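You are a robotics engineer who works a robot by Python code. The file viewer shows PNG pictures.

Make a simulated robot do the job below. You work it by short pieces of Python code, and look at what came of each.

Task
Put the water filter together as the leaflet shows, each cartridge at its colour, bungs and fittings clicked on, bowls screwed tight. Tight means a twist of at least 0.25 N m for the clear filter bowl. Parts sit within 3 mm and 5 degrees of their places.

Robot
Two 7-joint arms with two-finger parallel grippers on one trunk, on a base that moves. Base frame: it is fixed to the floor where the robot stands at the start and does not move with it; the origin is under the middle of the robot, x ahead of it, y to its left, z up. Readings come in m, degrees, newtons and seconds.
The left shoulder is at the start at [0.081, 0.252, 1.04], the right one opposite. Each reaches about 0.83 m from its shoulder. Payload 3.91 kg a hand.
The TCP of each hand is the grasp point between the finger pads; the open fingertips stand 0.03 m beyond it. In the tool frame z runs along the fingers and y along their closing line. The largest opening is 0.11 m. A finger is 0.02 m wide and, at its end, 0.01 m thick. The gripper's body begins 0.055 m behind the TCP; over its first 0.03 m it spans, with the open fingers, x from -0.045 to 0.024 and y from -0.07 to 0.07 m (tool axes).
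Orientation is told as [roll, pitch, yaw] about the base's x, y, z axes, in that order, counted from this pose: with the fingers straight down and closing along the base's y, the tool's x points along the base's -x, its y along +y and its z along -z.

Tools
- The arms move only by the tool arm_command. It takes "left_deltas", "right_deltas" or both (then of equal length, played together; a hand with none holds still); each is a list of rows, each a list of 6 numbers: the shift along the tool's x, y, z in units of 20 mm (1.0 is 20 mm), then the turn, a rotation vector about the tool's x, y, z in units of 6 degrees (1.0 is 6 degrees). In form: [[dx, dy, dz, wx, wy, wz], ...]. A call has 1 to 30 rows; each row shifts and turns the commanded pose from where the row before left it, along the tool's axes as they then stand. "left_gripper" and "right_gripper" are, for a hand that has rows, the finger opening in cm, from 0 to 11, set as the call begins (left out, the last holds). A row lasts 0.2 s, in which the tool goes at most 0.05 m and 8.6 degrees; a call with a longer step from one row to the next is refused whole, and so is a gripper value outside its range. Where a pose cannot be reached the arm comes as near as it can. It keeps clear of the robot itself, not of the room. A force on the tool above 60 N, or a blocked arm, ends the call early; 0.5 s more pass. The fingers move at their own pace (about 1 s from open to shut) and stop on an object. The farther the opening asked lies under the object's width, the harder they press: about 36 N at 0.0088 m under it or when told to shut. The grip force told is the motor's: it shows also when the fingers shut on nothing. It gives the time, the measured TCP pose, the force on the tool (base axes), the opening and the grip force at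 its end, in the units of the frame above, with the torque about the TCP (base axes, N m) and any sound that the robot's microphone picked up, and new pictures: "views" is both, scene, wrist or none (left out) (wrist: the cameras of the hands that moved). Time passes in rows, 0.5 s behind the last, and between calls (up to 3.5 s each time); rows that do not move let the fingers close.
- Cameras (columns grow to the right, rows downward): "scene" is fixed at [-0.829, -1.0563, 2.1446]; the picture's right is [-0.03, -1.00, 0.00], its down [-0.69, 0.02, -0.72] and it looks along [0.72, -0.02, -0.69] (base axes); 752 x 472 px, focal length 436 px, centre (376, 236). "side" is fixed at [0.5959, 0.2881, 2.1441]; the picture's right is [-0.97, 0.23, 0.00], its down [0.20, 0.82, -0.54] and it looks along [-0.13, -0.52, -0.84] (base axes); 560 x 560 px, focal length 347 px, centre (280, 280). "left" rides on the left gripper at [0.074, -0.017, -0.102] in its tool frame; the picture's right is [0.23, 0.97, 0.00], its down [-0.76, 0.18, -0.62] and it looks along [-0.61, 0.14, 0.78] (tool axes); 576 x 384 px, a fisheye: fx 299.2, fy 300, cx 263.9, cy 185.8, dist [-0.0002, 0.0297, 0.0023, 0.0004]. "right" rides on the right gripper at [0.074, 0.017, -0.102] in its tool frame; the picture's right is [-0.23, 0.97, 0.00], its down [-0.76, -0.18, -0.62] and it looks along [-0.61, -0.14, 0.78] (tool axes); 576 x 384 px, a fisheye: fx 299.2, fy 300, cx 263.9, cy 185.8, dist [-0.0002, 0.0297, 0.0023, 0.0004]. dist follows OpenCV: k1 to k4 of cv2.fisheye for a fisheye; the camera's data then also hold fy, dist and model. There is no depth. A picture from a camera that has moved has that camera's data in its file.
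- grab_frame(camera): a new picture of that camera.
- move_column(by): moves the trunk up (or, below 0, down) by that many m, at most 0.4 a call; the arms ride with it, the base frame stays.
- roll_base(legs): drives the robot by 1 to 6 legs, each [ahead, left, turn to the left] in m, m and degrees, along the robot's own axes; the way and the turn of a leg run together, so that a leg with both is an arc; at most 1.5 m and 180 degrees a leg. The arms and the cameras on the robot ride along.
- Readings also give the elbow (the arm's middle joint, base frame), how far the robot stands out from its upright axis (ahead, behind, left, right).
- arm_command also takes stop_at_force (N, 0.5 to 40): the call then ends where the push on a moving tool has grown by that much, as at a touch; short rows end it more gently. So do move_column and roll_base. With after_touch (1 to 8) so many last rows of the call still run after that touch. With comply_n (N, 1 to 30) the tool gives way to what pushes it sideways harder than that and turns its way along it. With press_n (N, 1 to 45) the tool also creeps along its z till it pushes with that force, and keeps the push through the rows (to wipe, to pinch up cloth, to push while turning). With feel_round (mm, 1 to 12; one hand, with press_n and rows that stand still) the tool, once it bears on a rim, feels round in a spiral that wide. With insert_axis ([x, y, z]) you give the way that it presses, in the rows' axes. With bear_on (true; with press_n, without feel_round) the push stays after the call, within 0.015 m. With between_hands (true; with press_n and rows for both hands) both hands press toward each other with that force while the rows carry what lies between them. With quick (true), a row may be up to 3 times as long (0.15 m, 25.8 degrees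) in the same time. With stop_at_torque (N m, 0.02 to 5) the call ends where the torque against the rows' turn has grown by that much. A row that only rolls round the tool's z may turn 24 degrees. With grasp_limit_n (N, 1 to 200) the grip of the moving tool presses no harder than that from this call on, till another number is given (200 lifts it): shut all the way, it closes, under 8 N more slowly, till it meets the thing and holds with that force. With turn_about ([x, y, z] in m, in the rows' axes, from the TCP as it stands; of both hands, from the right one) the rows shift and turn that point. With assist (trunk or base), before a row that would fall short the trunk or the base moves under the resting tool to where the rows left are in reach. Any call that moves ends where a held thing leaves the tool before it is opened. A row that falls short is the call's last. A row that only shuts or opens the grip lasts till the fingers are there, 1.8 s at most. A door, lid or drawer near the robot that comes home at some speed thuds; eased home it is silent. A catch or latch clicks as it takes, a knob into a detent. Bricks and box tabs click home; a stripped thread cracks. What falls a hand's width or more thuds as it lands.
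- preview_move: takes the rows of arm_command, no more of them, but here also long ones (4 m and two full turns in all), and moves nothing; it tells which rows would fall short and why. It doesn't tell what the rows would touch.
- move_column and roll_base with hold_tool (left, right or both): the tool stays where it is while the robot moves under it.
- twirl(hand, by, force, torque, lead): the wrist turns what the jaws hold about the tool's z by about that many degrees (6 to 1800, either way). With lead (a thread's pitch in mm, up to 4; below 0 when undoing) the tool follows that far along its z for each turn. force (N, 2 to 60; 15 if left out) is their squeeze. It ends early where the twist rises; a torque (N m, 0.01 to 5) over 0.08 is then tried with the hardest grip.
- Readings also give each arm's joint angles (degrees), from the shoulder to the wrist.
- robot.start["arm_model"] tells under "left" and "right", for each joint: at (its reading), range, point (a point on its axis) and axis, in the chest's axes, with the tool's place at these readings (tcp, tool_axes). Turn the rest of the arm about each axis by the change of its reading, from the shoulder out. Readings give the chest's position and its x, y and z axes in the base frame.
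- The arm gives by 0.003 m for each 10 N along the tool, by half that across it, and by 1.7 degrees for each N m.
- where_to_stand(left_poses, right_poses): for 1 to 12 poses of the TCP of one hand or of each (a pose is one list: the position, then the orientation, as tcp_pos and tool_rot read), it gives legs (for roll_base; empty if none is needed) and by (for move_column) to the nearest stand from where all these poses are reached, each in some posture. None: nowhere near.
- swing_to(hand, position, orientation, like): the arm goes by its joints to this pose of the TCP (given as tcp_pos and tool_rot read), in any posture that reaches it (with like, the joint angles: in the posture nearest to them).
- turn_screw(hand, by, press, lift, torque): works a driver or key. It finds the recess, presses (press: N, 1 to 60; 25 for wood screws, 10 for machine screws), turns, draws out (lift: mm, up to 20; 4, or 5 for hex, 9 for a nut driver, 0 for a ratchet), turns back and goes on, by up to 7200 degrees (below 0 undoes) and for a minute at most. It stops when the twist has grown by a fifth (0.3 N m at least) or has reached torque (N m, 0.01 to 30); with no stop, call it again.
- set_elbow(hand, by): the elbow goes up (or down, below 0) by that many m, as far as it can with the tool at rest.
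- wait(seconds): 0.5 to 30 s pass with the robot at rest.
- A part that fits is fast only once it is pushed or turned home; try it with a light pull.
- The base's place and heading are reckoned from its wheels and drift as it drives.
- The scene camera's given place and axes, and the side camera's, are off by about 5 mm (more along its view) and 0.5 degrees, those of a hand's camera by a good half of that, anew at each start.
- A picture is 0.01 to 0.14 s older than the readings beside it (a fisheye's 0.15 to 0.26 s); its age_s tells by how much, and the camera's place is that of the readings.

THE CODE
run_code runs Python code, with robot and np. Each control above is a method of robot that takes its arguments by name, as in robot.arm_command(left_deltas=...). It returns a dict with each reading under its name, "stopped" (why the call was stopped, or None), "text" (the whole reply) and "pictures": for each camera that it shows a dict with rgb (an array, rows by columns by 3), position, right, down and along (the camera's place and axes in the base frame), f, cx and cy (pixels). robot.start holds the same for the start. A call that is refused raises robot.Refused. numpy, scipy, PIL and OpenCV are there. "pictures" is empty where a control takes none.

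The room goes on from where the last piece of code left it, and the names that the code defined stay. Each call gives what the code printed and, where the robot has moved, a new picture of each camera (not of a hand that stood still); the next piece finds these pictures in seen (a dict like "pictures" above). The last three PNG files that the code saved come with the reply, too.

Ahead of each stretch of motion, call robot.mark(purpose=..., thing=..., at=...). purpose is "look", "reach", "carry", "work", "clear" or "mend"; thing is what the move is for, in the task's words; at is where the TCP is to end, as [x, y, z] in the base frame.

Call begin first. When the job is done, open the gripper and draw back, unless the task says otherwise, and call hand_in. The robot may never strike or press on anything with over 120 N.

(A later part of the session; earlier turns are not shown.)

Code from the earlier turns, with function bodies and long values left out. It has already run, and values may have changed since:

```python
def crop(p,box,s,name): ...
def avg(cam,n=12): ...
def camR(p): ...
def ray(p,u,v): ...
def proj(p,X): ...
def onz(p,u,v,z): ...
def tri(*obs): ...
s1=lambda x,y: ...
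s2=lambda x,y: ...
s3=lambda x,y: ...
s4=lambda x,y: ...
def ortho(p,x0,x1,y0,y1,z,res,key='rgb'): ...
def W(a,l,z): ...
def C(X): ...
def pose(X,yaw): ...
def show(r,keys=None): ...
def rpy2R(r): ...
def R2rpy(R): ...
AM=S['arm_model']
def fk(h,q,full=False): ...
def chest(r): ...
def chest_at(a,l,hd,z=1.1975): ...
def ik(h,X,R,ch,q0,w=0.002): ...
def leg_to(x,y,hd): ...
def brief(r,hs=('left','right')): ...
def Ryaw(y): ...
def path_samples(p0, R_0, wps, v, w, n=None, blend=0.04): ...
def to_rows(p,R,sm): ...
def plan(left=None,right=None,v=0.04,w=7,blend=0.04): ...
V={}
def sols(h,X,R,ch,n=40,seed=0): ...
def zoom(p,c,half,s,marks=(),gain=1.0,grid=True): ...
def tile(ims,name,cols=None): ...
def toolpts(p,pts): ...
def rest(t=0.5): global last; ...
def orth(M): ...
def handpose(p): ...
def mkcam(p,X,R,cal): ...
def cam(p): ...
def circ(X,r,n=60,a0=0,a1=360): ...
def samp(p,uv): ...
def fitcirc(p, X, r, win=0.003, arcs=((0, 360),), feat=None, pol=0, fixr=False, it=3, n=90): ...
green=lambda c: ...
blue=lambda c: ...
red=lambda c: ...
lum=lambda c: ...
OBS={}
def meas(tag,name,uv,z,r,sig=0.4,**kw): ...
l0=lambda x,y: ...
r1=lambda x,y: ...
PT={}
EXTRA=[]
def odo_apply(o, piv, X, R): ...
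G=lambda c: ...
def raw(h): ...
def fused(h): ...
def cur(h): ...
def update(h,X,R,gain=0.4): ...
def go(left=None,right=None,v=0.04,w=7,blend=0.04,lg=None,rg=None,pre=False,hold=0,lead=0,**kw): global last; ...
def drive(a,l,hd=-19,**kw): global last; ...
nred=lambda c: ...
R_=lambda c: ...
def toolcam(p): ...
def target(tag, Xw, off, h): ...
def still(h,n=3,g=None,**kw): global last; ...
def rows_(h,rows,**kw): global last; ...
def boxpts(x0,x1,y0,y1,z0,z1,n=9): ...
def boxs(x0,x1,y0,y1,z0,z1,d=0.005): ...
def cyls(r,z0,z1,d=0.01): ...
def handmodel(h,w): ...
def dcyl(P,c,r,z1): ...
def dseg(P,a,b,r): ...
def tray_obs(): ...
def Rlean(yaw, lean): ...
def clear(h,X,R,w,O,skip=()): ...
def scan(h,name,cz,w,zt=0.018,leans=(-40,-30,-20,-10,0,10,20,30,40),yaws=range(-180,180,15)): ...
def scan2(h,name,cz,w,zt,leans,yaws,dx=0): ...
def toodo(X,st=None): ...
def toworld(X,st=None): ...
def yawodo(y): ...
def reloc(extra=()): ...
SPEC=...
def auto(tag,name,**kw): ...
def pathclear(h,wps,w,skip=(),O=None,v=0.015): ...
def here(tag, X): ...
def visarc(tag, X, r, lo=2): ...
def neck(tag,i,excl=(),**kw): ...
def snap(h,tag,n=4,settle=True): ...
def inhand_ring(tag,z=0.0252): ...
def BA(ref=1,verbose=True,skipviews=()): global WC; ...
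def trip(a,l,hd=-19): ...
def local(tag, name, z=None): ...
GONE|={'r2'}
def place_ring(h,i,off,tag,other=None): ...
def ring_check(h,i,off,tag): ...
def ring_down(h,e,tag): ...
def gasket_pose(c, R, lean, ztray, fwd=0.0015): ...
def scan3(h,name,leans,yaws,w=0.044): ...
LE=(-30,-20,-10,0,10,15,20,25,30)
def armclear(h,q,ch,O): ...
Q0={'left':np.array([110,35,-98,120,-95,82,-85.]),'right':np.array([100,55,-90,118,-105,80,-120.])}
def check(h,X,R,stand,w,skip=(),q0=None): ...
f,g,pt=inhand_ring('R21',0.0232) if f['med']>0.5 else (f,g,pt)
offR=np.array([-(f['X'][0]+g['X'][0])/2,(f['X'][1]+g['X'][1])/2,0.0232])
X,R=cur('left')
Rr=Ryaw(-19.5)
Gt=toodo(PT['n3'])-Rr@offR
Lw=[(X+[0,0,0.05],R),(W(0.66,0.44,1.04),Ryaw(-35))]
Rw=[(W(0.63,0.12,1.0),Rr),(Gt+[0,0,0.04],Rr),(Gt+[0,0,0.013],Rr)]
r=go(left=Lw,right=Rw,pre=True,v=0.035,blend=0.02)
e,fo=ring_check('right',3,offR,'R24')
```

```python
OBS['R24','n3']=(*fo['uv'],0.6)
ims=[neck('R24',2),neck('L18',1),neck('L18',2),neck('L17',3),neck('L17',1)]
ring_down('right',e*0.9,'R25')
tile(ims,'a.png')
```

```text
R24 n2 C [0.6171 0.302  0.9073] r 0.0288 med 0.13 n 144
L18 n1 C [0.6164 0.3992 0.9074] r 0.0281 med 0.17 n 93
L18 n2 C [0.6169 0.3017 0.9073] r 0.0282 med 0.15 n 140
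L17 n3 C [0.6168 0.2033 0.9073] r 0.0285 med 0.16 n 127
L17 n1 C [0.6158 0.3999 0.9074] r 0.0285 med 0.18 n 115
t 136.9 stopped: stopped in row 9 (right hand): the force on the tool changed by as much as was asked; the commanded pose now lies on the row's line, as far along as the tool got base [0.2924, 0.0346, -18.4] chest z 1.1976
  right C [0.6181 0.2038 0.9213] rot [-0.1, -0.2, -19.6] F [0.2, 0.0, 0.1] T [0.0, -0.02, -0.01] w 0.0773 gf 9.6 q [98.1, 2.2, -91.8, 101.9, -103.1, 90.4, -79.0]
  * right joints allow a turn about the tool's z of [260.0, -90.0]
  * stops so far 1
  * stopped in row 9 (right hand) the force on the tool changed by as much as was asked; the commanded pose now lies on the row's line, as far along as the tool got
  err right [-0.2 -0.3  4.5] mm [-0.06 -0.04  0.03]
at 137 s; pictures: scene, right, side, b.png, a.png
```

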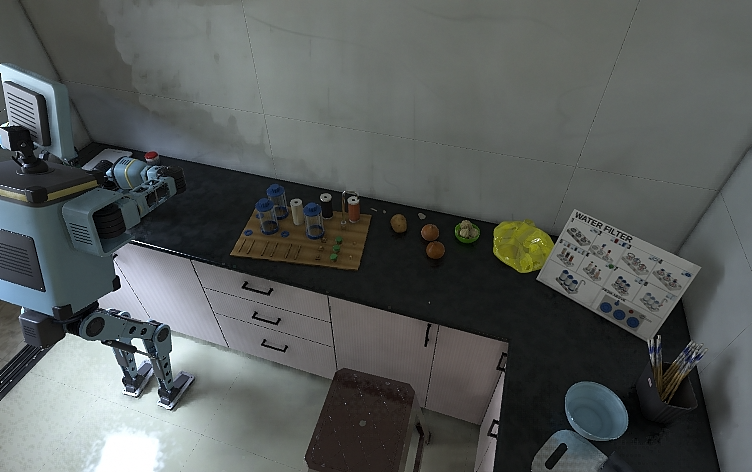

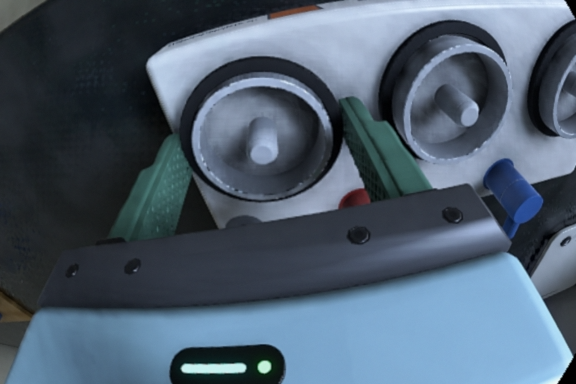

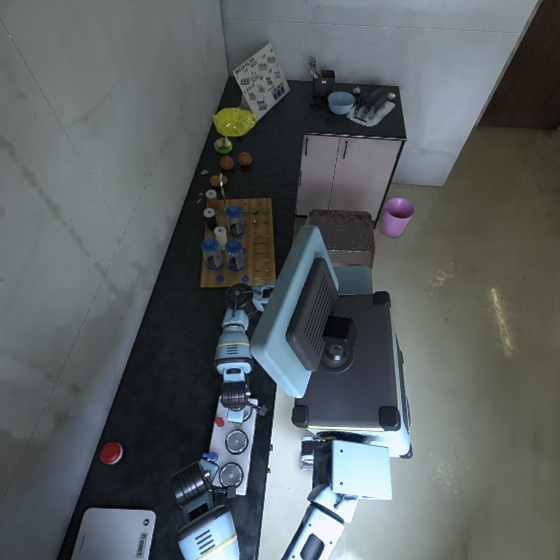

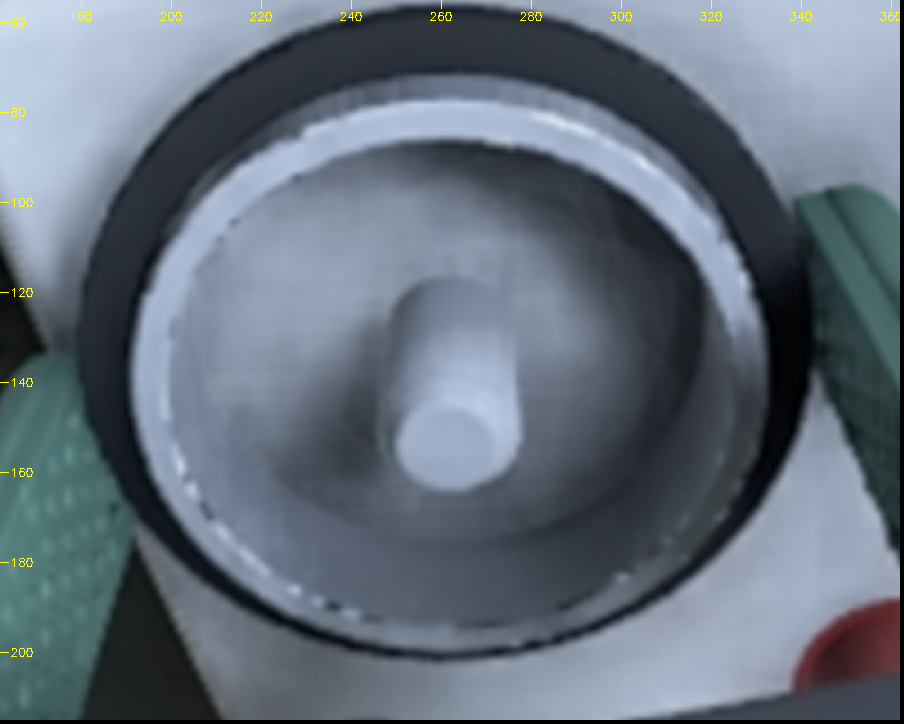

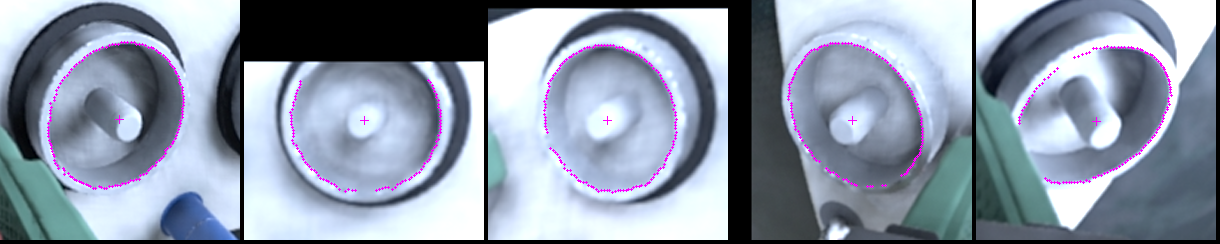

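```python
EXTRA.append(lambda g:(g('sgrey')[2]-0.8918)/0.0008)
robot.mark(purpose='clear',thing='O-ring',at=[float(x) for x in W(0.66,0.09,1.07)])
X,R=cur('right')
Rw=[(X+[0,0,0.05],R),(W(0.66,0.08,1.07),Rlean(22,5))]
r=go(right=Rw,pre=True,v=0.03,blend=0.02); assert 'short' not in r['text']
go(right=Rw,v=0.03,blend=0.02,rg=8.9,lead=2)
snap('right','R26'); pl=snap('left','L19')
tile([zoom(pl,(135,70),(135,70),5),zoom(V['R26'],(400,120),(170,110),3.5)],'a.png',1)
robot.mark(purpose='reach',thing='blue gaskets',at=[float(x) for x in W(0.725,-0.5,0.887)])
trip(0.275,-0.48)
pr=snap('right','R27'); pl=snap('left','L20')
```

```text
10 rows: every row is in reach
t 140.5 stopped: None base [0.2924, 0.0346, -18.4] chest z 1.1977
  right C [0.66   0.0806 1.0709] rot [0.0, -4.9, 22.2] F [0.0, 0.6, -0.1] T [0.02, 0.06, -0.01] w 0.0894 gf 0.0 q [110.4, 24.3, -77.2, 116.5, -88.5, 98.4, -128.7]
  * right joints allow a turn about the tool's z of [300.0, -40.0]
  * stops so far 1
  err right [0.3 0.5 1.4] mm [-0.09  0.09  0.3 ]
leg [ 0.007 -0.608 -0.6  ]
t 146.7 stopped: None base [0.1159, -0.5336, -19.3] chest z 1.1972
  left C [ 0.6763 -0.157   1.0397] rot [-0.1, 0.3, -36.1] F [-1.1, -0.8, -0.1] T [0.0, 0.01, 0.02] w 0.0895 gf 0.0 q [121.1, 67.6, -94.7, 123.8, -83.8, 91.9, -140.8]
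  right C [ 0.6713 -0.5166  1.0713] rot [0.1, -4.9, 21.5] F [0.1, -0.1, 0.5] T [0.0, 0.02, 0.02] w 0.0894 gf 0.1 q [110.4, 24.3, -77.2, 116.5, -88.5, 98.4, -128.6]
  * stops so far 1
at 148 s; pictures: scene, right, left, side, a.png
```

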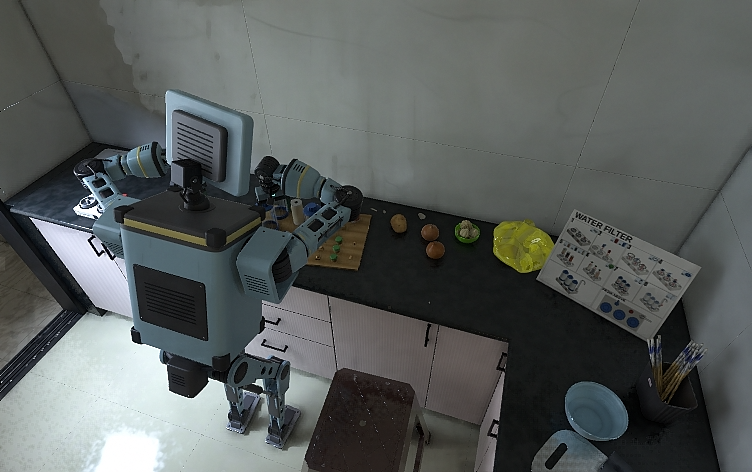

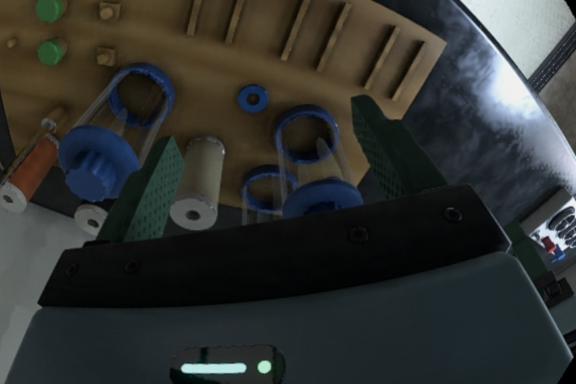

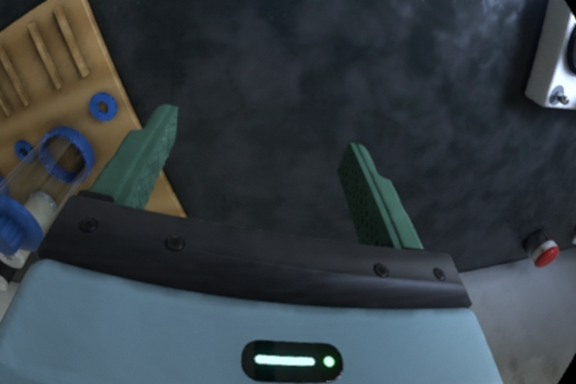

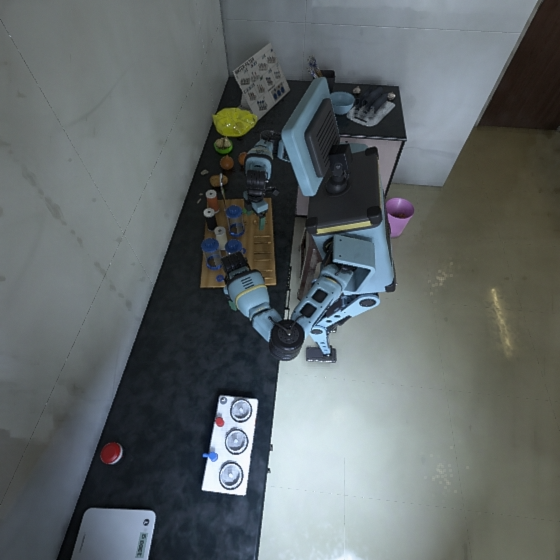

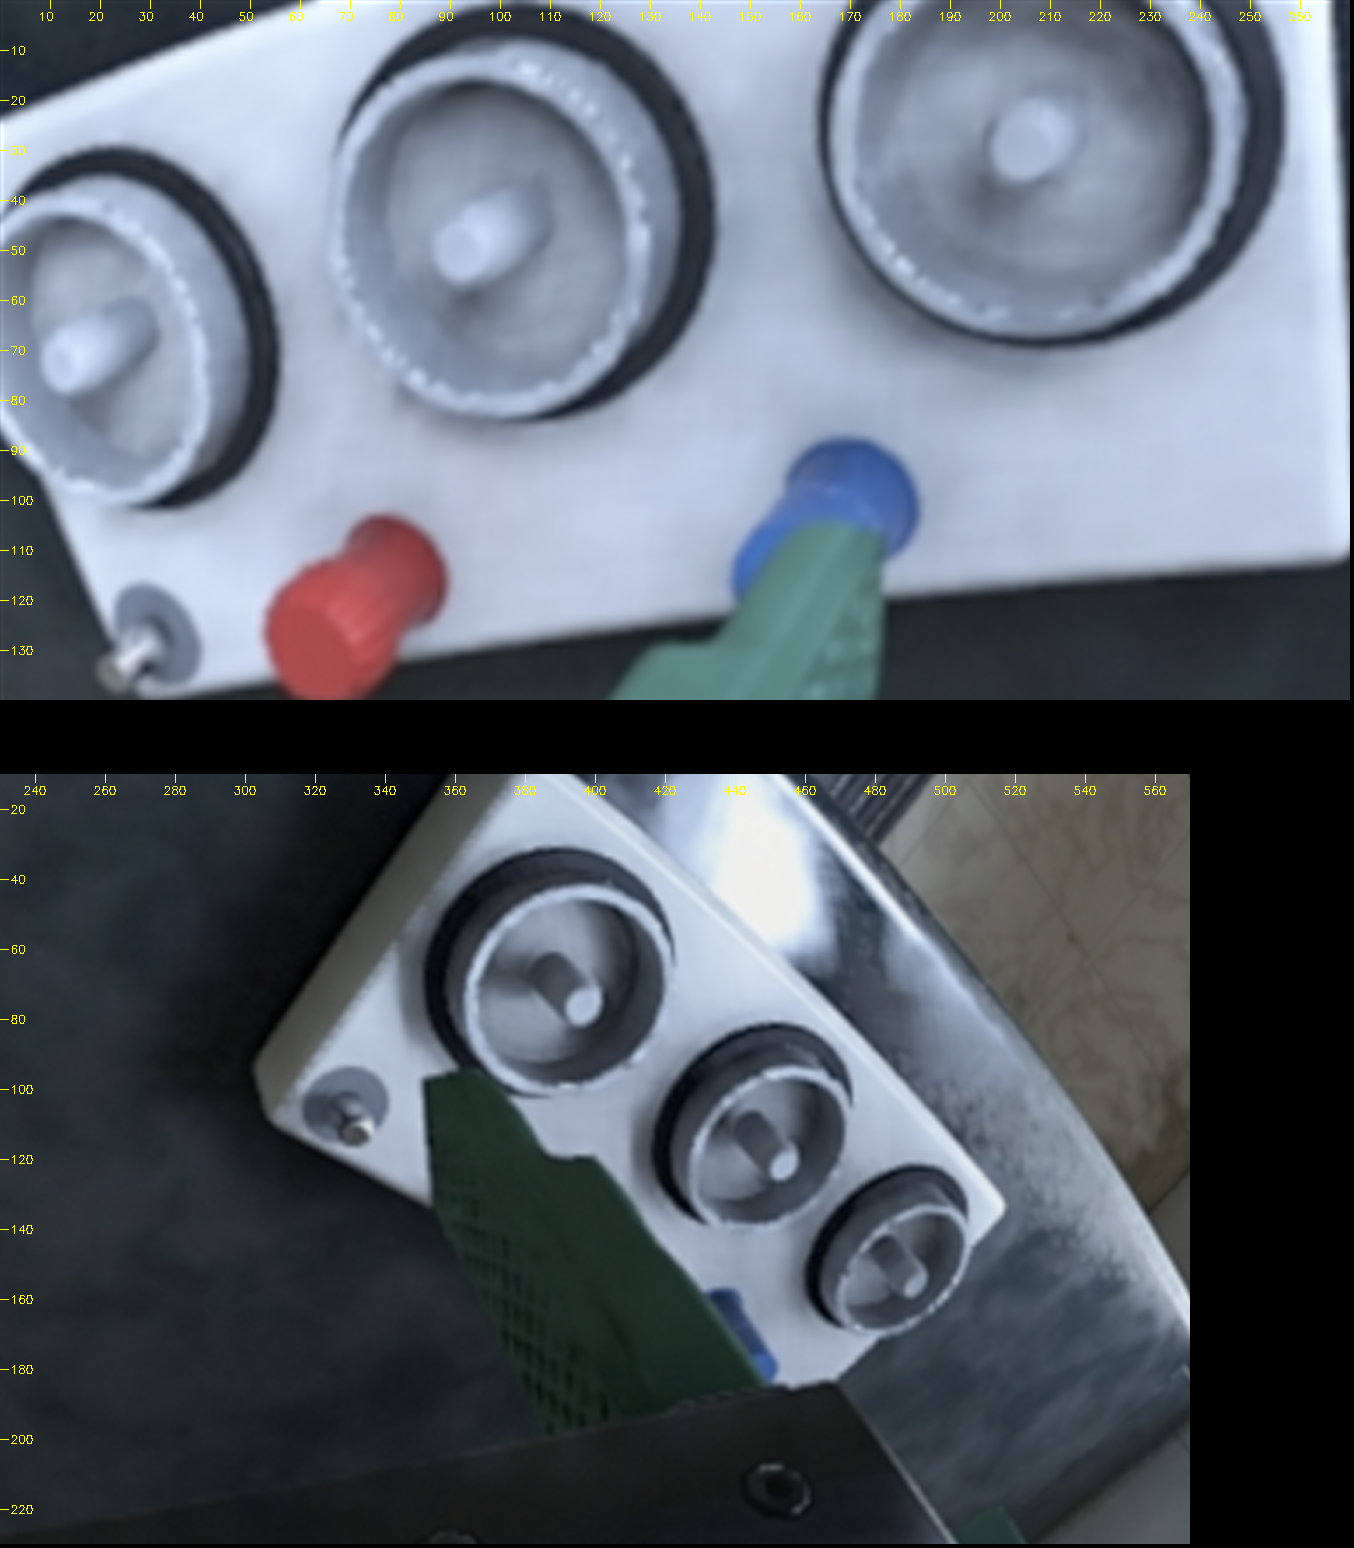

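```python
ims=[neck('R26',3,excl=[(330,380)]),neck('R26',2),neck('R26',1),auto('R26','sgrey',arcs=((130,390),))]
OBS['R26','p3']=(396.5,76.6,0.5); OBS['R26','p2']=(454,122,0.5); OBS['R26','p1']=(491.5,155.5,0.6)
reloc([('R27','g3',253,98),('R27','b2',47,8),('R27','b3',49,52),('R27','trayFL',446,42.5),('L20','g1',103,106)])
for k in('cream','black','orange'): SPEC[k]=dict(r=0.007,win=0.002,feat=lum,pol=1,sig=0.5)
ims+=[auto('R27','g3'),auto('R27','b3'),auto('R27','x2'),auto('L20','g1'),auto('R27','cream',win=0.003),auto('R27','black',win=0.003),auto('R27','orange',win=0.003)]
OBS['R27','trayFL']=(446,42.5,0.9)
tile(ims,'a.png',6)
p=cam('R27')
m=[proj(p,circ(np.r_[toodo(PT[k])[:2],z],r_)) for k in('bowl1','bowl3') for z,r_ in((PT[k][2],0.019),(0.993,0.0375),(0.873,0.04))]
tile([zoom(p,(190,135),(190,100),4.5,gain=2,marks=m)],'b.png')
```

```text
R26 n3 C [0.6169 0.2047 0.9073] r 0.0285 med 0.18 n 124
R26 n2 C [0.6168 0.303  0.9073] r 0.0285 med 0.25 n 138
R26 n1 C [0.6162 0.4013 0.9074] r 0.0282 med 0.39 n 132
R26 sgrey C [0.6851 0.1764 0.8911] r 0.0131 med 0.13 n 65
ODO 7 [-0.0139 -0.0002 -0.0178] res [('R27', 'g3', [-0.0, 0.2]), ('R27', 'b2', [0.0, -0.7]), ('R27', 'b3', [-1.0, 0.6]), ('R27', 'trayFL', [0.5, -1.1]), ('L20', 'g1', [1.3, 0.6])]
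R27 g3 C [ 0.7415 -0.4869  0.861 ] r 0.0172 med 0.20 n 90
R27 b3 C [ 0.7677 -0.7234  0.8814] r 0.0141 med 0.44 n 89
R27 x2 C [ 0.7068 -0.6672  0.8727] r 0.0063 med 0.58 n 90
L20 g1 C [ 0.7008 -0.3349  0.861 ] r 0.0176 med 0.47 n 90
R27 cream C [ 0.8366 -0.5083  0.9676] r 0.0075 med 0.17 n 90
R27 black C [ 0.9081 -0.6128  0.9676] r 0.0073 med 0.31 n 90
R27 orange C [ 0.9256 -0.7331  0.9676] r 0.0072 med 0.35 n 90
at 148 s; pictures: a.png, b.png
```

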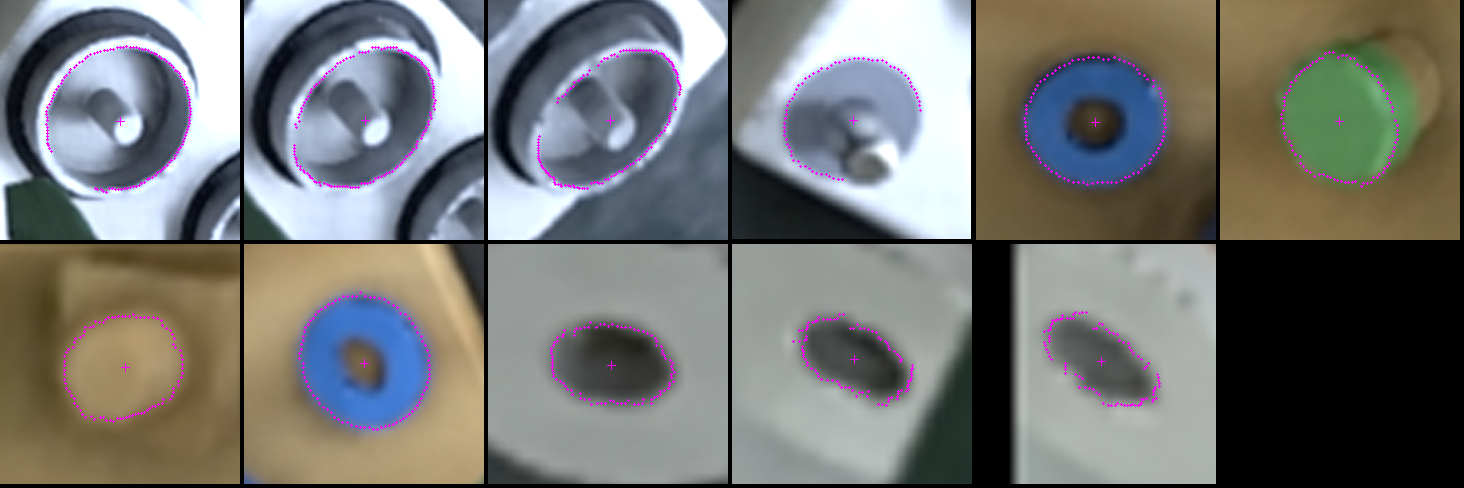

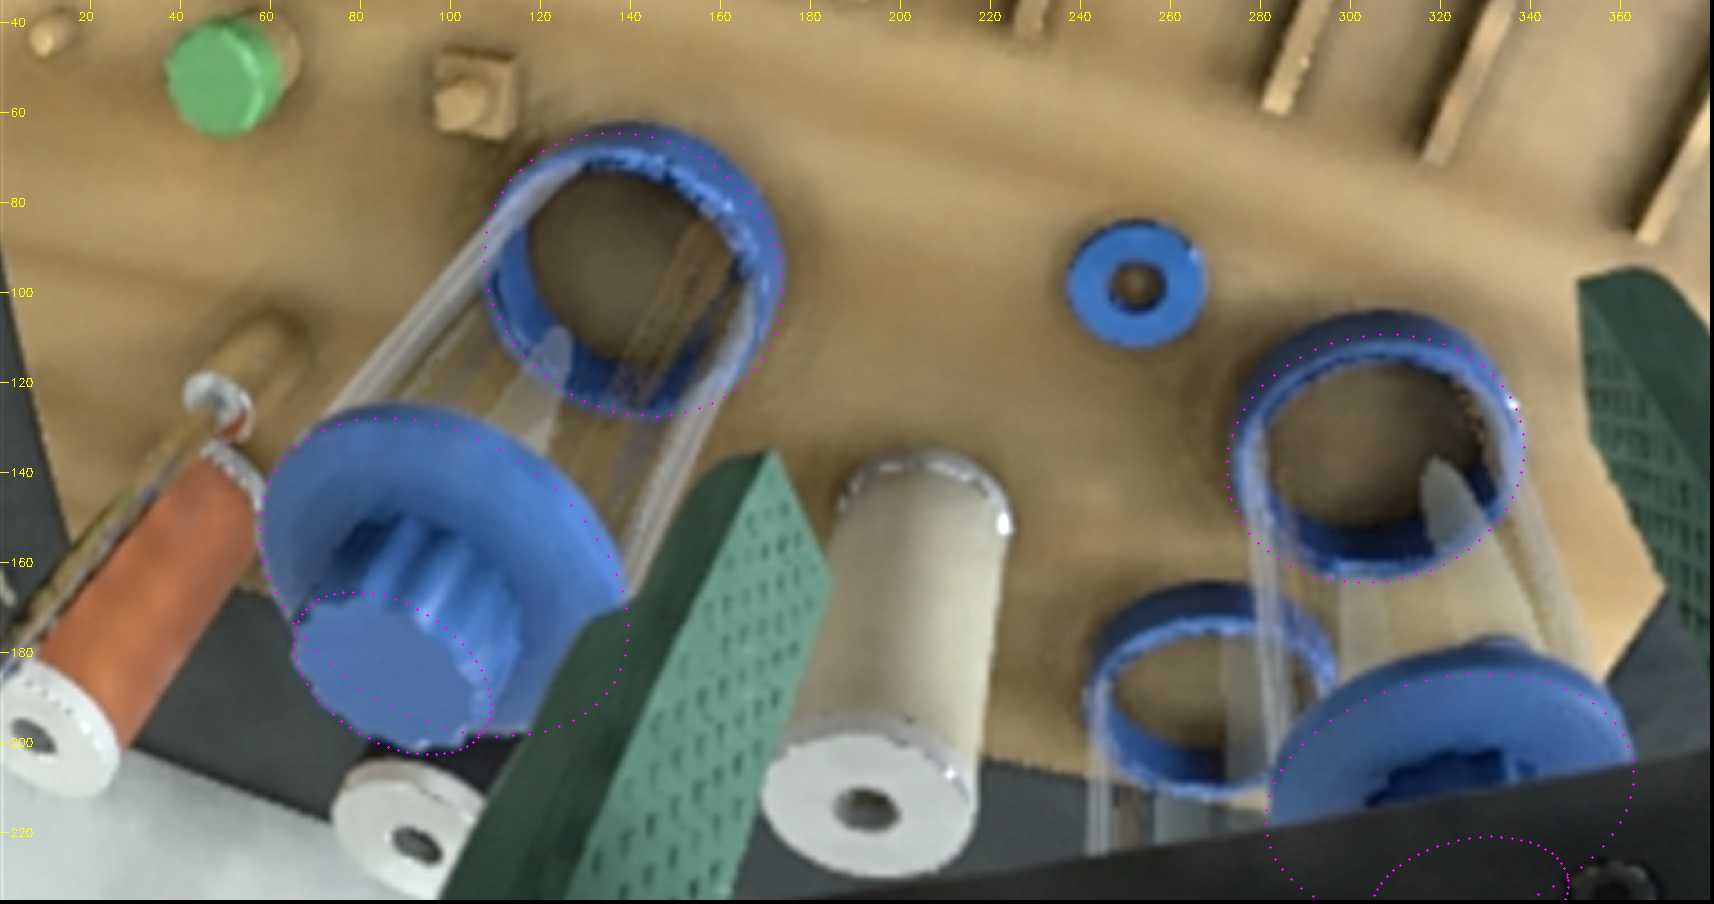

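```python
del OBS['R27','x2']
OBS['R27','bowl3']=(87.3,183.7,0.8); OBS['R27','tap']=(48.5,125,0.8)
BA(verbose=['g3','g1','g2','trayFL','cream','black','orange','tap','bowl1','bowl3','sgrey','n2','p2'])
ZT=0.857
ln=21; Rg=Rlean(yawodo(52-19),ln); Gg=gasket_pose(toodo(PT['g3']),Rg,ln,ZT)
Rw=[(Gg-Rg[:,2]*0.10,Rg),(Gg-Rg[:,2]*0.03,Rg)]
print(pathclear('right',Rw[:1],0.09),pathclear('right',Rw+[(Gg,Rg)],0.044,skip=('g3',)))
r=go(right=Rw,pre=True,v=0.025,blend=0.02)
```

```text
left shift mm [ 0.3  0.1 -2.5] rot deg [ 0.06 -0.21 -0.11] sd [0.5 0.4 0.8]
right shift mm [-6.  -0.7  0.5] rot deg [ 0.04 -0.07 -0.04] sd [0.4 0.3 0.8]
fg [-0.0002 -0.0011] ODO [-0.014   0.0008 -0.0179] cost 70 n 776 big: {}
g3 [ 0.7271 -0.4994  0.8616] [1.3 1.2 1. ]
g1 [ 0.6896 -0.3453  0.8616] [1.4 1.2 1. ]
g2 [ 0.8013 -0.3404  0.8616] [1.6 1.4 1. ]
trayFL [ 0.5536 -0.3378  0.8569] [1.5 1.4 1.6]
cream [ 0.8202 -0.5224  0.9688] [1.6 1.2 1.4]
black [ 0.8886 -0.6275  0.9688] [1.8 1.4 1.4]
orange [ 0.9052 -0.7476  0.9688] [2.  2.  1.4]
tap [ 0.8382 -0.725   0.8915] [1.8 1.2 1.5]
bowl1 [ 0.7434 -0.4219  1.0141] [2.  1.6 1.9]
bowl3 [ 0.7714 -0.6193  1.0141] [1.9 1.6 1.9]
sgrey [0.6874 0.1823 0.8916] [3.  2.1 0.6]
n2 [0.6208 0.3096 0.908 ] [3.5 2.1 0.7]
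p2 [0.6207 0.3095 0.9153] [3.6 2.1 0.7]
((0.0118, 'bowl3'), (0.0118, 'bowl3')) ((0.0116, 'cream'), (0.0116, 'cream'))
9 rows: every row is in reach
at 148 s; pictures: scene, side
```

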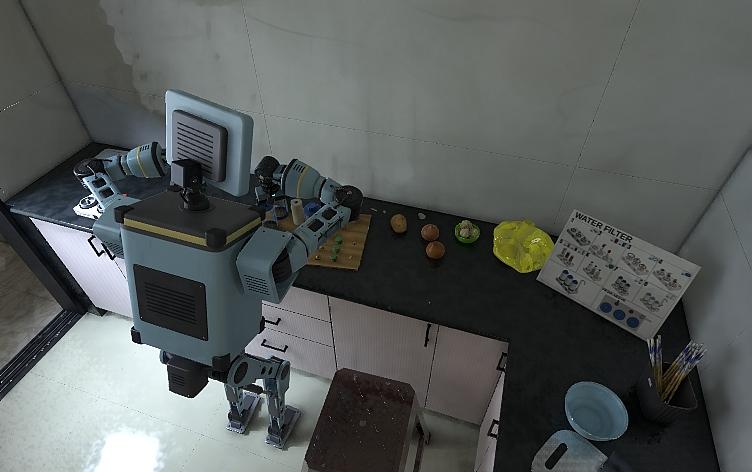

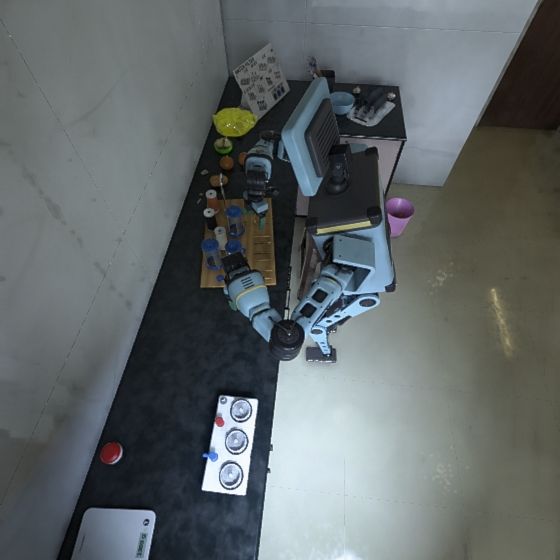

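```python
go(right=Rw,v=0.02,blend=0.02,rg=4.6)
p=snap('right','R28')
def gfit(p,X,z=None):
    X=np.array(X,float); X[2]=z or X[2]
    fo=fitcirc(p,X,0.0172,win=0.002,feat=blue,pol=-1); fi=fitcirc(p,fo['X'],0.0068,win=0.0015,feat=blue,pol=1)
    print('gasket outer',C(fo['X']),round(fo['r'],4),round(fo['med'],2),'hole',C(fi['X']),round(fi['r'],4),round(fi['med'],2)); return fo,fi
fo,fi=gfit(p,toodo(PT['g3']),0.860); print(C(toodo(PT['g3'])))
tile([zoom(p,(262,110),(80,65),7,gain=2,marks=[fo['pts'],fi['pts']])],'a.png')
```

```text
t 150.1 stopped: None base [0.116, -0.5334, -19.3] chest z 1.1979
  right C [ 0.7311 -0.5017  0.9161] rot [0.0, -20.9, 33.7] F [-0.4, 0.5, 0.0] T [0.03, 0.03, 0.01] w 0.0564 gf 0.1 q [92.2, 29.5, -85.9, 111.9, -117.3, 73.0, -149.7]
  * right joints allow a turn about the tool's z of [360.0, -30.0]
  * stops so far 1
  err right [-0.1 -0.6 -0.6] mm [-0.11  0.09 -0.26]
gasket outer [ 0.7421 -0.4857  0.86  ] 0.0184 0.41 hole [ 0.7431 -0.4845  0.86  ] 0.0077 0.14
[ 0.7411 -0.4874  0.8616]
at 151 s; pictures: scene, right, side, a.png
```

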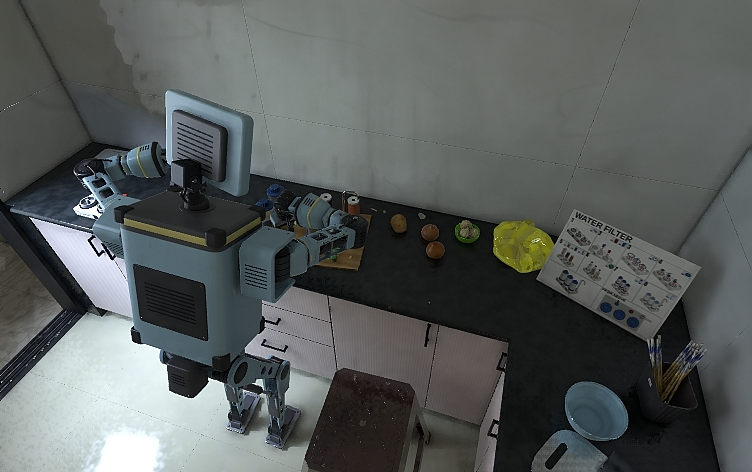

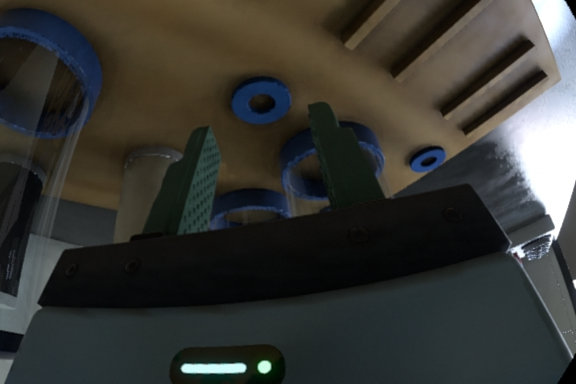

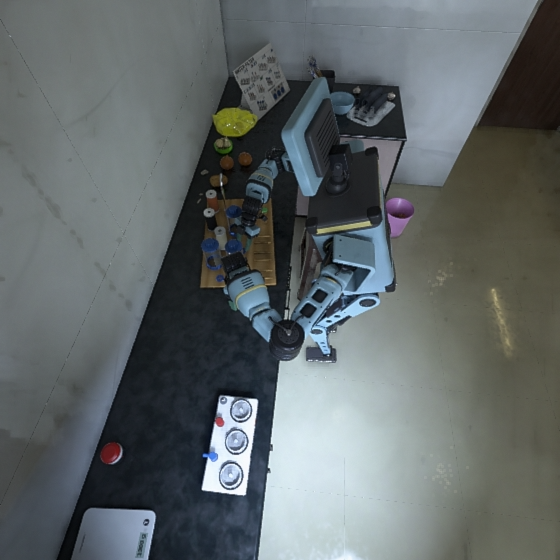

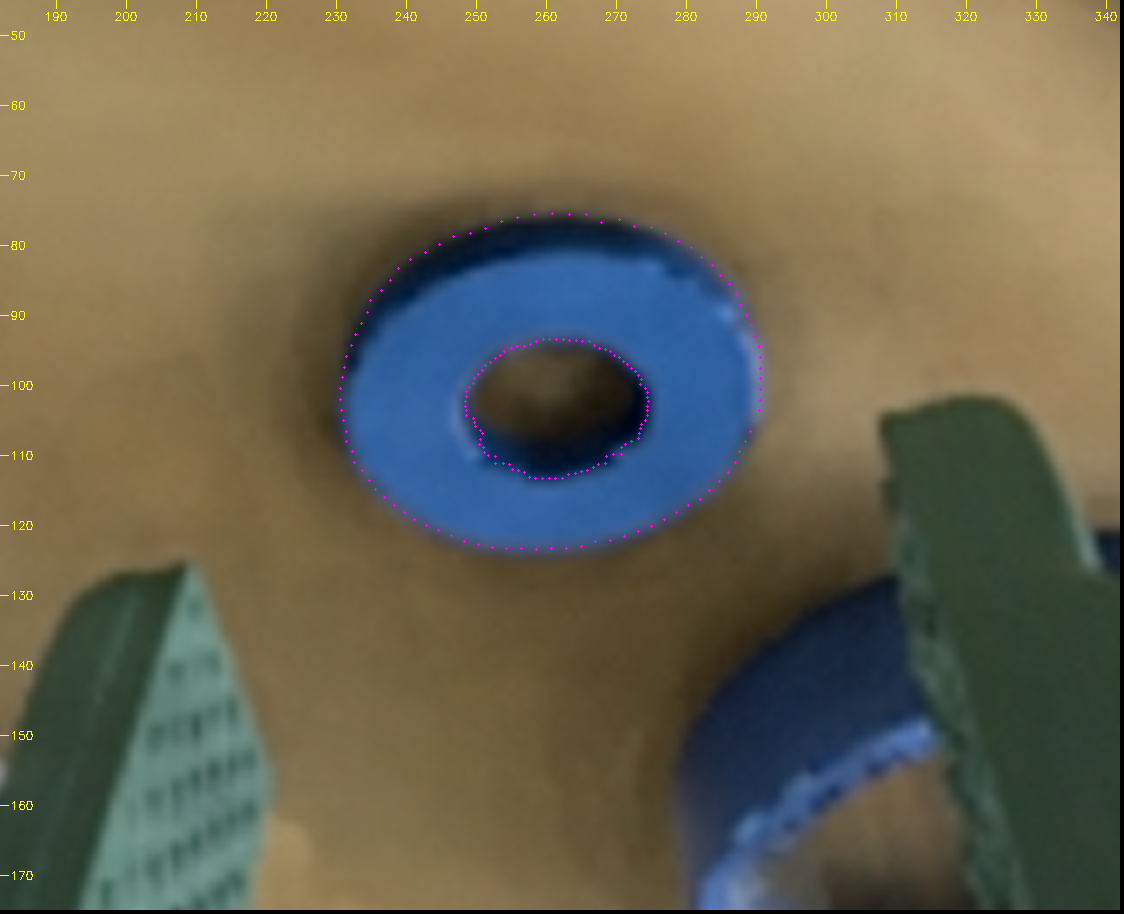

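```python
c=W(0.7415,-0.4866,0.86)+(cur('right')[0]-p['tcp'])
Gg=gasket_pose(c,Rg,ln,ZT)
go(right=[(Gg+[0,0,0.004],Rg),(Gg-[0,0,0.004],Rg)],v=0.005,blend=0.003,stop_at_force=3)
p=snap('right','R29'); print('corner z',(p['tcp']+p['R']@[0.01,0,0.03])[2])
fo,fi=gfit(p,c,0.8625); print('in tool',p['R'].T@(fi['X']-p['tcp']))
tile([zoom(p,(262,120),(80,65),7,gain=2,marks=[fo['pts'],fi['pts']])],'a.png')
```

```text
t 153.2 stopped: stopped in row 9 (right hand): the force on the tool changed by as much as was asked; the commanded pose now lies on the row's line, as far along as the tool got base [0.116, -0.5333, -19.3] chest z 1.1978
  right C [ 0.7387 -0.4918  0.8912] rot [0.0, -21.0, 33.8] F [0.1, 0.9, 0.0] T [0.02, -0.05, 0.02] w 0.047 gf 0.4 q [90.2, 27.3, -87.4, 107.9, -119.7, 70.5, -150.8]
  * right joints allow a turn about the tool's z of [360.0, -30.0]
  * stops so far 1
  * stopped in row 9 (right hand) the force on the tool changed by as much as was asked; the commanded pose now lies on the row's line, as far along as the tool got
  err right [ 0.1 -0.5  6.2] mm [-0.04 -0.02 -0.17]
corner z 0.8599984993946206
gasket outer [ 0.7425 -0.4861  0.8625] 0.0172 0.12 hole [ 0.7426 -0.486   0.8625] 0.0078 0.16
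in tool [0.0041 0.0004 0.0296]
at 154 s; pictures: scene, right, side, a.png
```

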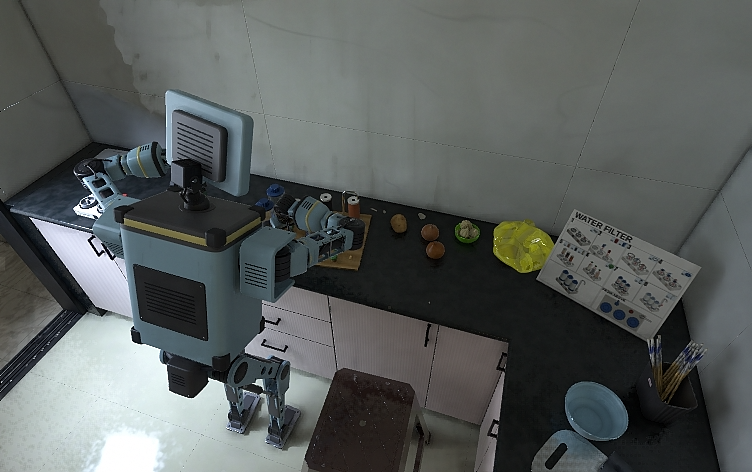

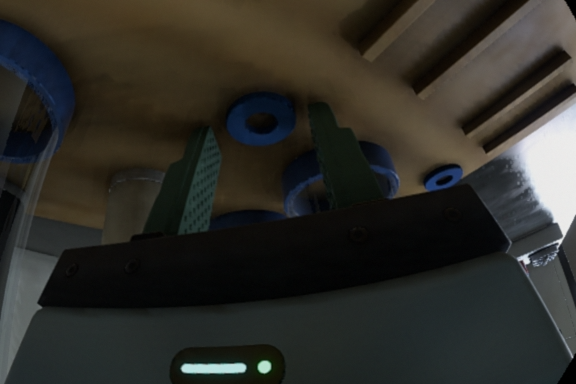

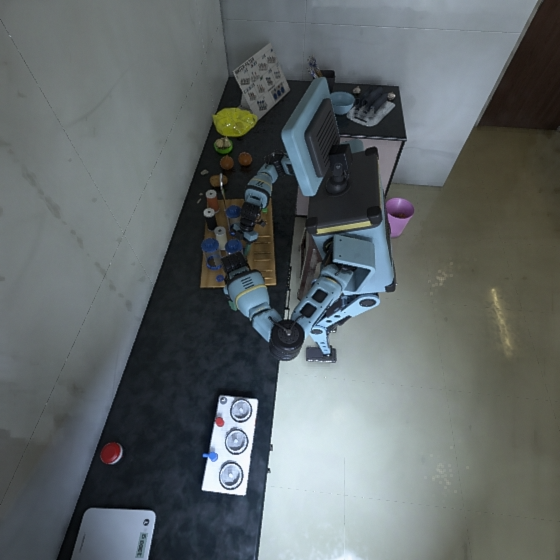

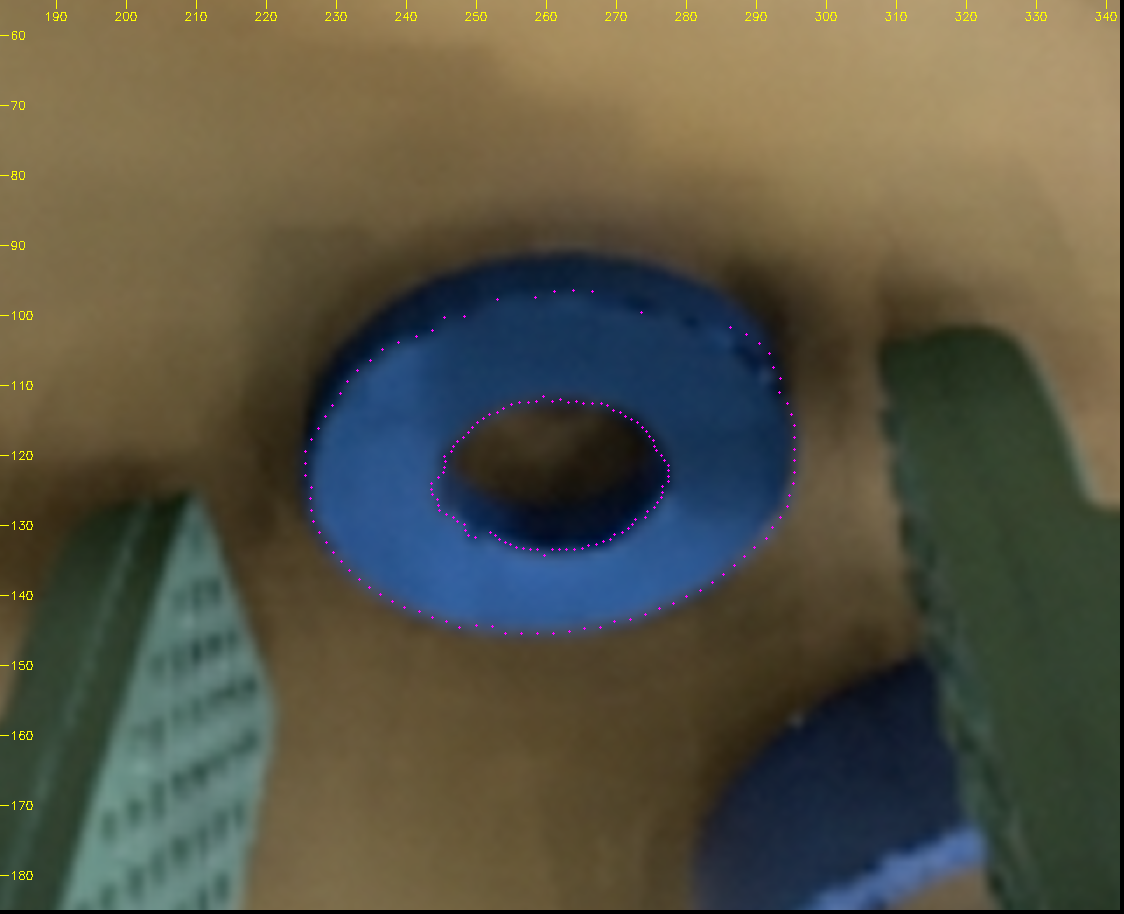

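```python
X,R=cur('right'); hd=R[:,2].copy(); hd[2]=0; hd/=np.linalg.norm(hd)
go(right=[(X+hd*0.0015+R[:,1]*0.0008+[0,0,0.0001],R)],rg=0,hold=6,grasp_limit_n=18)
p=snap('right','R30')
fo,fi=gfit(p,c,0.8635); print('in tool',p['R'].T@(fi['X']-p['tcp']))
tile([zoom(p,(262,120),(80,65),6,gain=2,marks=[fi['pts']])],'a.png')
```

```text
t 155.3 stopped: None base [0.116, -0.5334, -19.3] chest z 1.1979
  right C [ 0.7396 -0.4883  0.8897] rot [0.0, -21.0, 33.8] F [0.5, -0.7, -0.2] T [0.02, -0.01, 0.01] w 0.0311 gf 17.2 q [90.2, 27.0, -87.4, 107.7, -119.7, 70.6, -150.7]
  * left_mean force [-0.1, -0.31, 0.05]
  * right_mean force [-0.1, 0.01, -0.06]
  * right joints allow a turn about the tool's z of [360.0, -30.0]
  * stops so far 1
  err right [-0.2  0.8 -1.3] mm [ 0.    0.01 -0.03]
gasket outer [ 0.7407 -0.4868  0.8635] 0.0169 0.28 hole [ 0.7409 -0.4866  0.8635] 0.0075 0.19
in tool [0.0066 0.0001 0.0262]
at 156 s; pictures: scene, right, side, a.png
```

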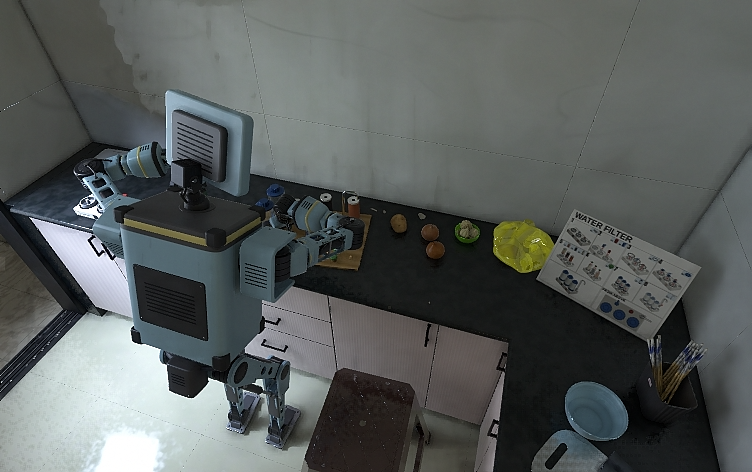

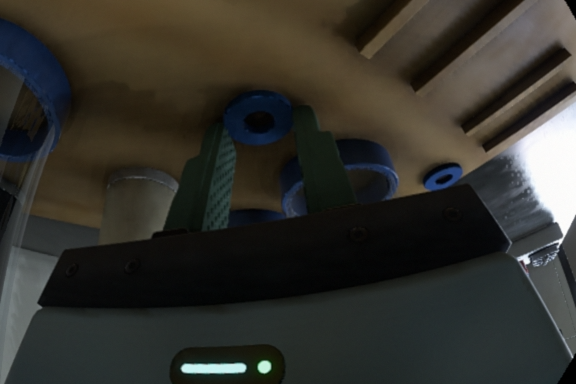

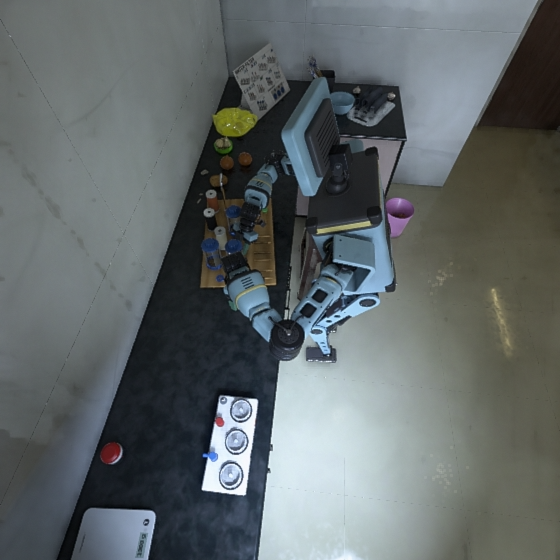

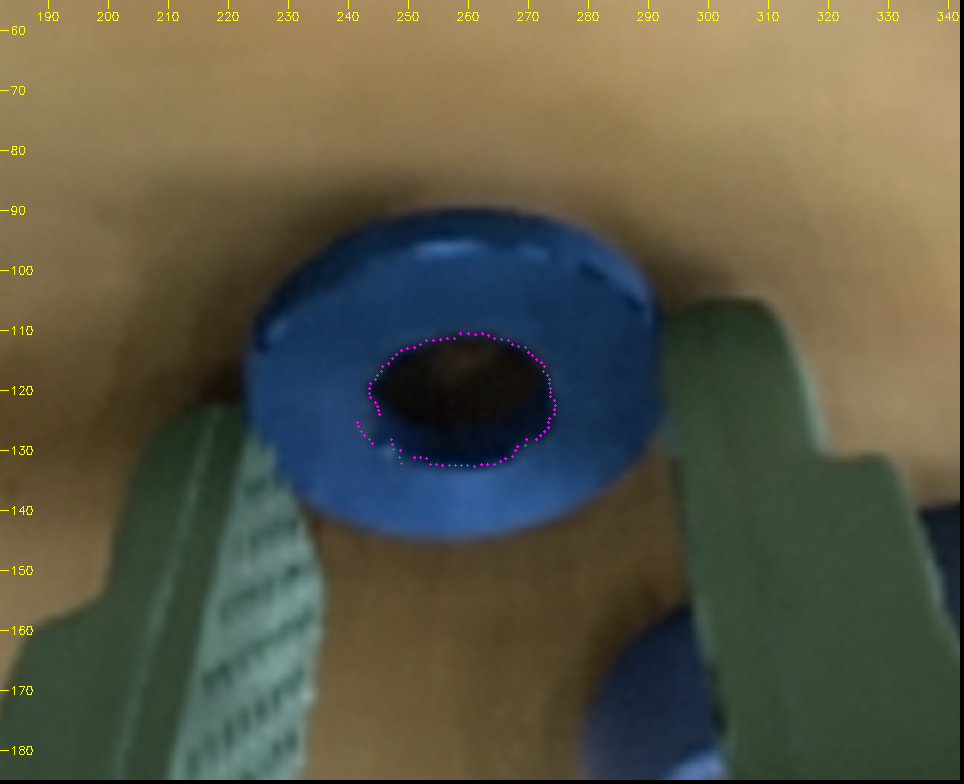

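```python
GONE|={'g3'}
X,R=cur('right'); Rc=Rlean(8,21)
Rw=[(X+[0,0,0.01],R),(X-R[:,2]*0.10,R),(W(0.68,-0.60,1.04),Rlean(20,21)),(W(0.68,-0.63,1.07),Rc)]
Rl=Rlean(yawodo(-55-19),0); Gl=gasket_pose(toodo(PT['g1']),Rl,0,0.858)
Lw=[(W(0.685,-0.27,1.02),Rlean(-62,0)),(Gl+[0,0,0.07],Rl),(Gl+[0,0,0.03],Rl)]
print(pathclear('right',Rw,0.032),pathclear('left',Lw+[(Gl,Rl)],0.046,skip=('g1',)),pathclear('left',Lw[:1],0.09))
r=go(left=Lw,right=Rw,pre=True,v=0.022,blend=0.015); assert 'short' not in r['text']
go(left=Lw,right=Rw,v=0.022,blend=0.015,lg=4.6)
pl=snap('left','L21'); pr=snap('right','R31')
fo,fi=gfit(pl,toodo(PT['g1']),0.863); print(C(toodo(PT['g1'])))
tile([zoom(pl,(262,110),(70,65),6,gain=1.5,marks=[fo['pts'],fi['pts']]),zoom(pr,(262,120),(70,65),6,gain=2)],'a.png')
```

```text
((0.0107, 'cream'), (0.0711, 'bowl3')) ((0.0106, 'bowl1'), (0.0106, 'bowl1')) ((0.0981, 'bowl1'), (0.0981, 'bowl1'))
13 rows: every row is in reach
t 158.9 stopped: None base [0.116, -0.5334, -19.3] chest z 1.1996
  left C [ 0.7011 -0.3349  0.9181] rot [-0.1, 0.3, -73.1] F [0.4, -0.3, 0.2] T [0.02, -0.02, 0.0] w 0.0469 gf 0.1 q [107.1, 35.2, -100.8, 113.4, -97.7, 79.7, -154.9]
  right C [ 0.6795 -0.6298  1.0704] rot [-0.1, -21.2, 8.2] F [0.1, 0.2, 0.3] T [0.01, -0.02, -0.04] w 0.0311 gf 16.4 q [105.1, 50.5, -72.1, 134.8, -100.6, 90.5, -124.8]
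  * left joints allow a turn about the tool's z of [10.0, -330.0]
  * right joints allow a turn about the tool's z of [300.0, -40.0]
  * stops so far 1
  err left [-0.6 -0.8 -0.4] mm [ 0.3   0.16 -0.11]
  err right [-0.3 -0.2 -0.1] mm [-0.17 -0.12  0.14]
gasket outer [ 0.6991 -0.3346  0.863 ] 0.0172 0.23 hole [ 0.6989 -0.3344  0.863 ] 0.0069 0.25
[ 0.7008 -0.334   0.8616]
at 159 s; pictures: scene, right, left, side, a.png
```

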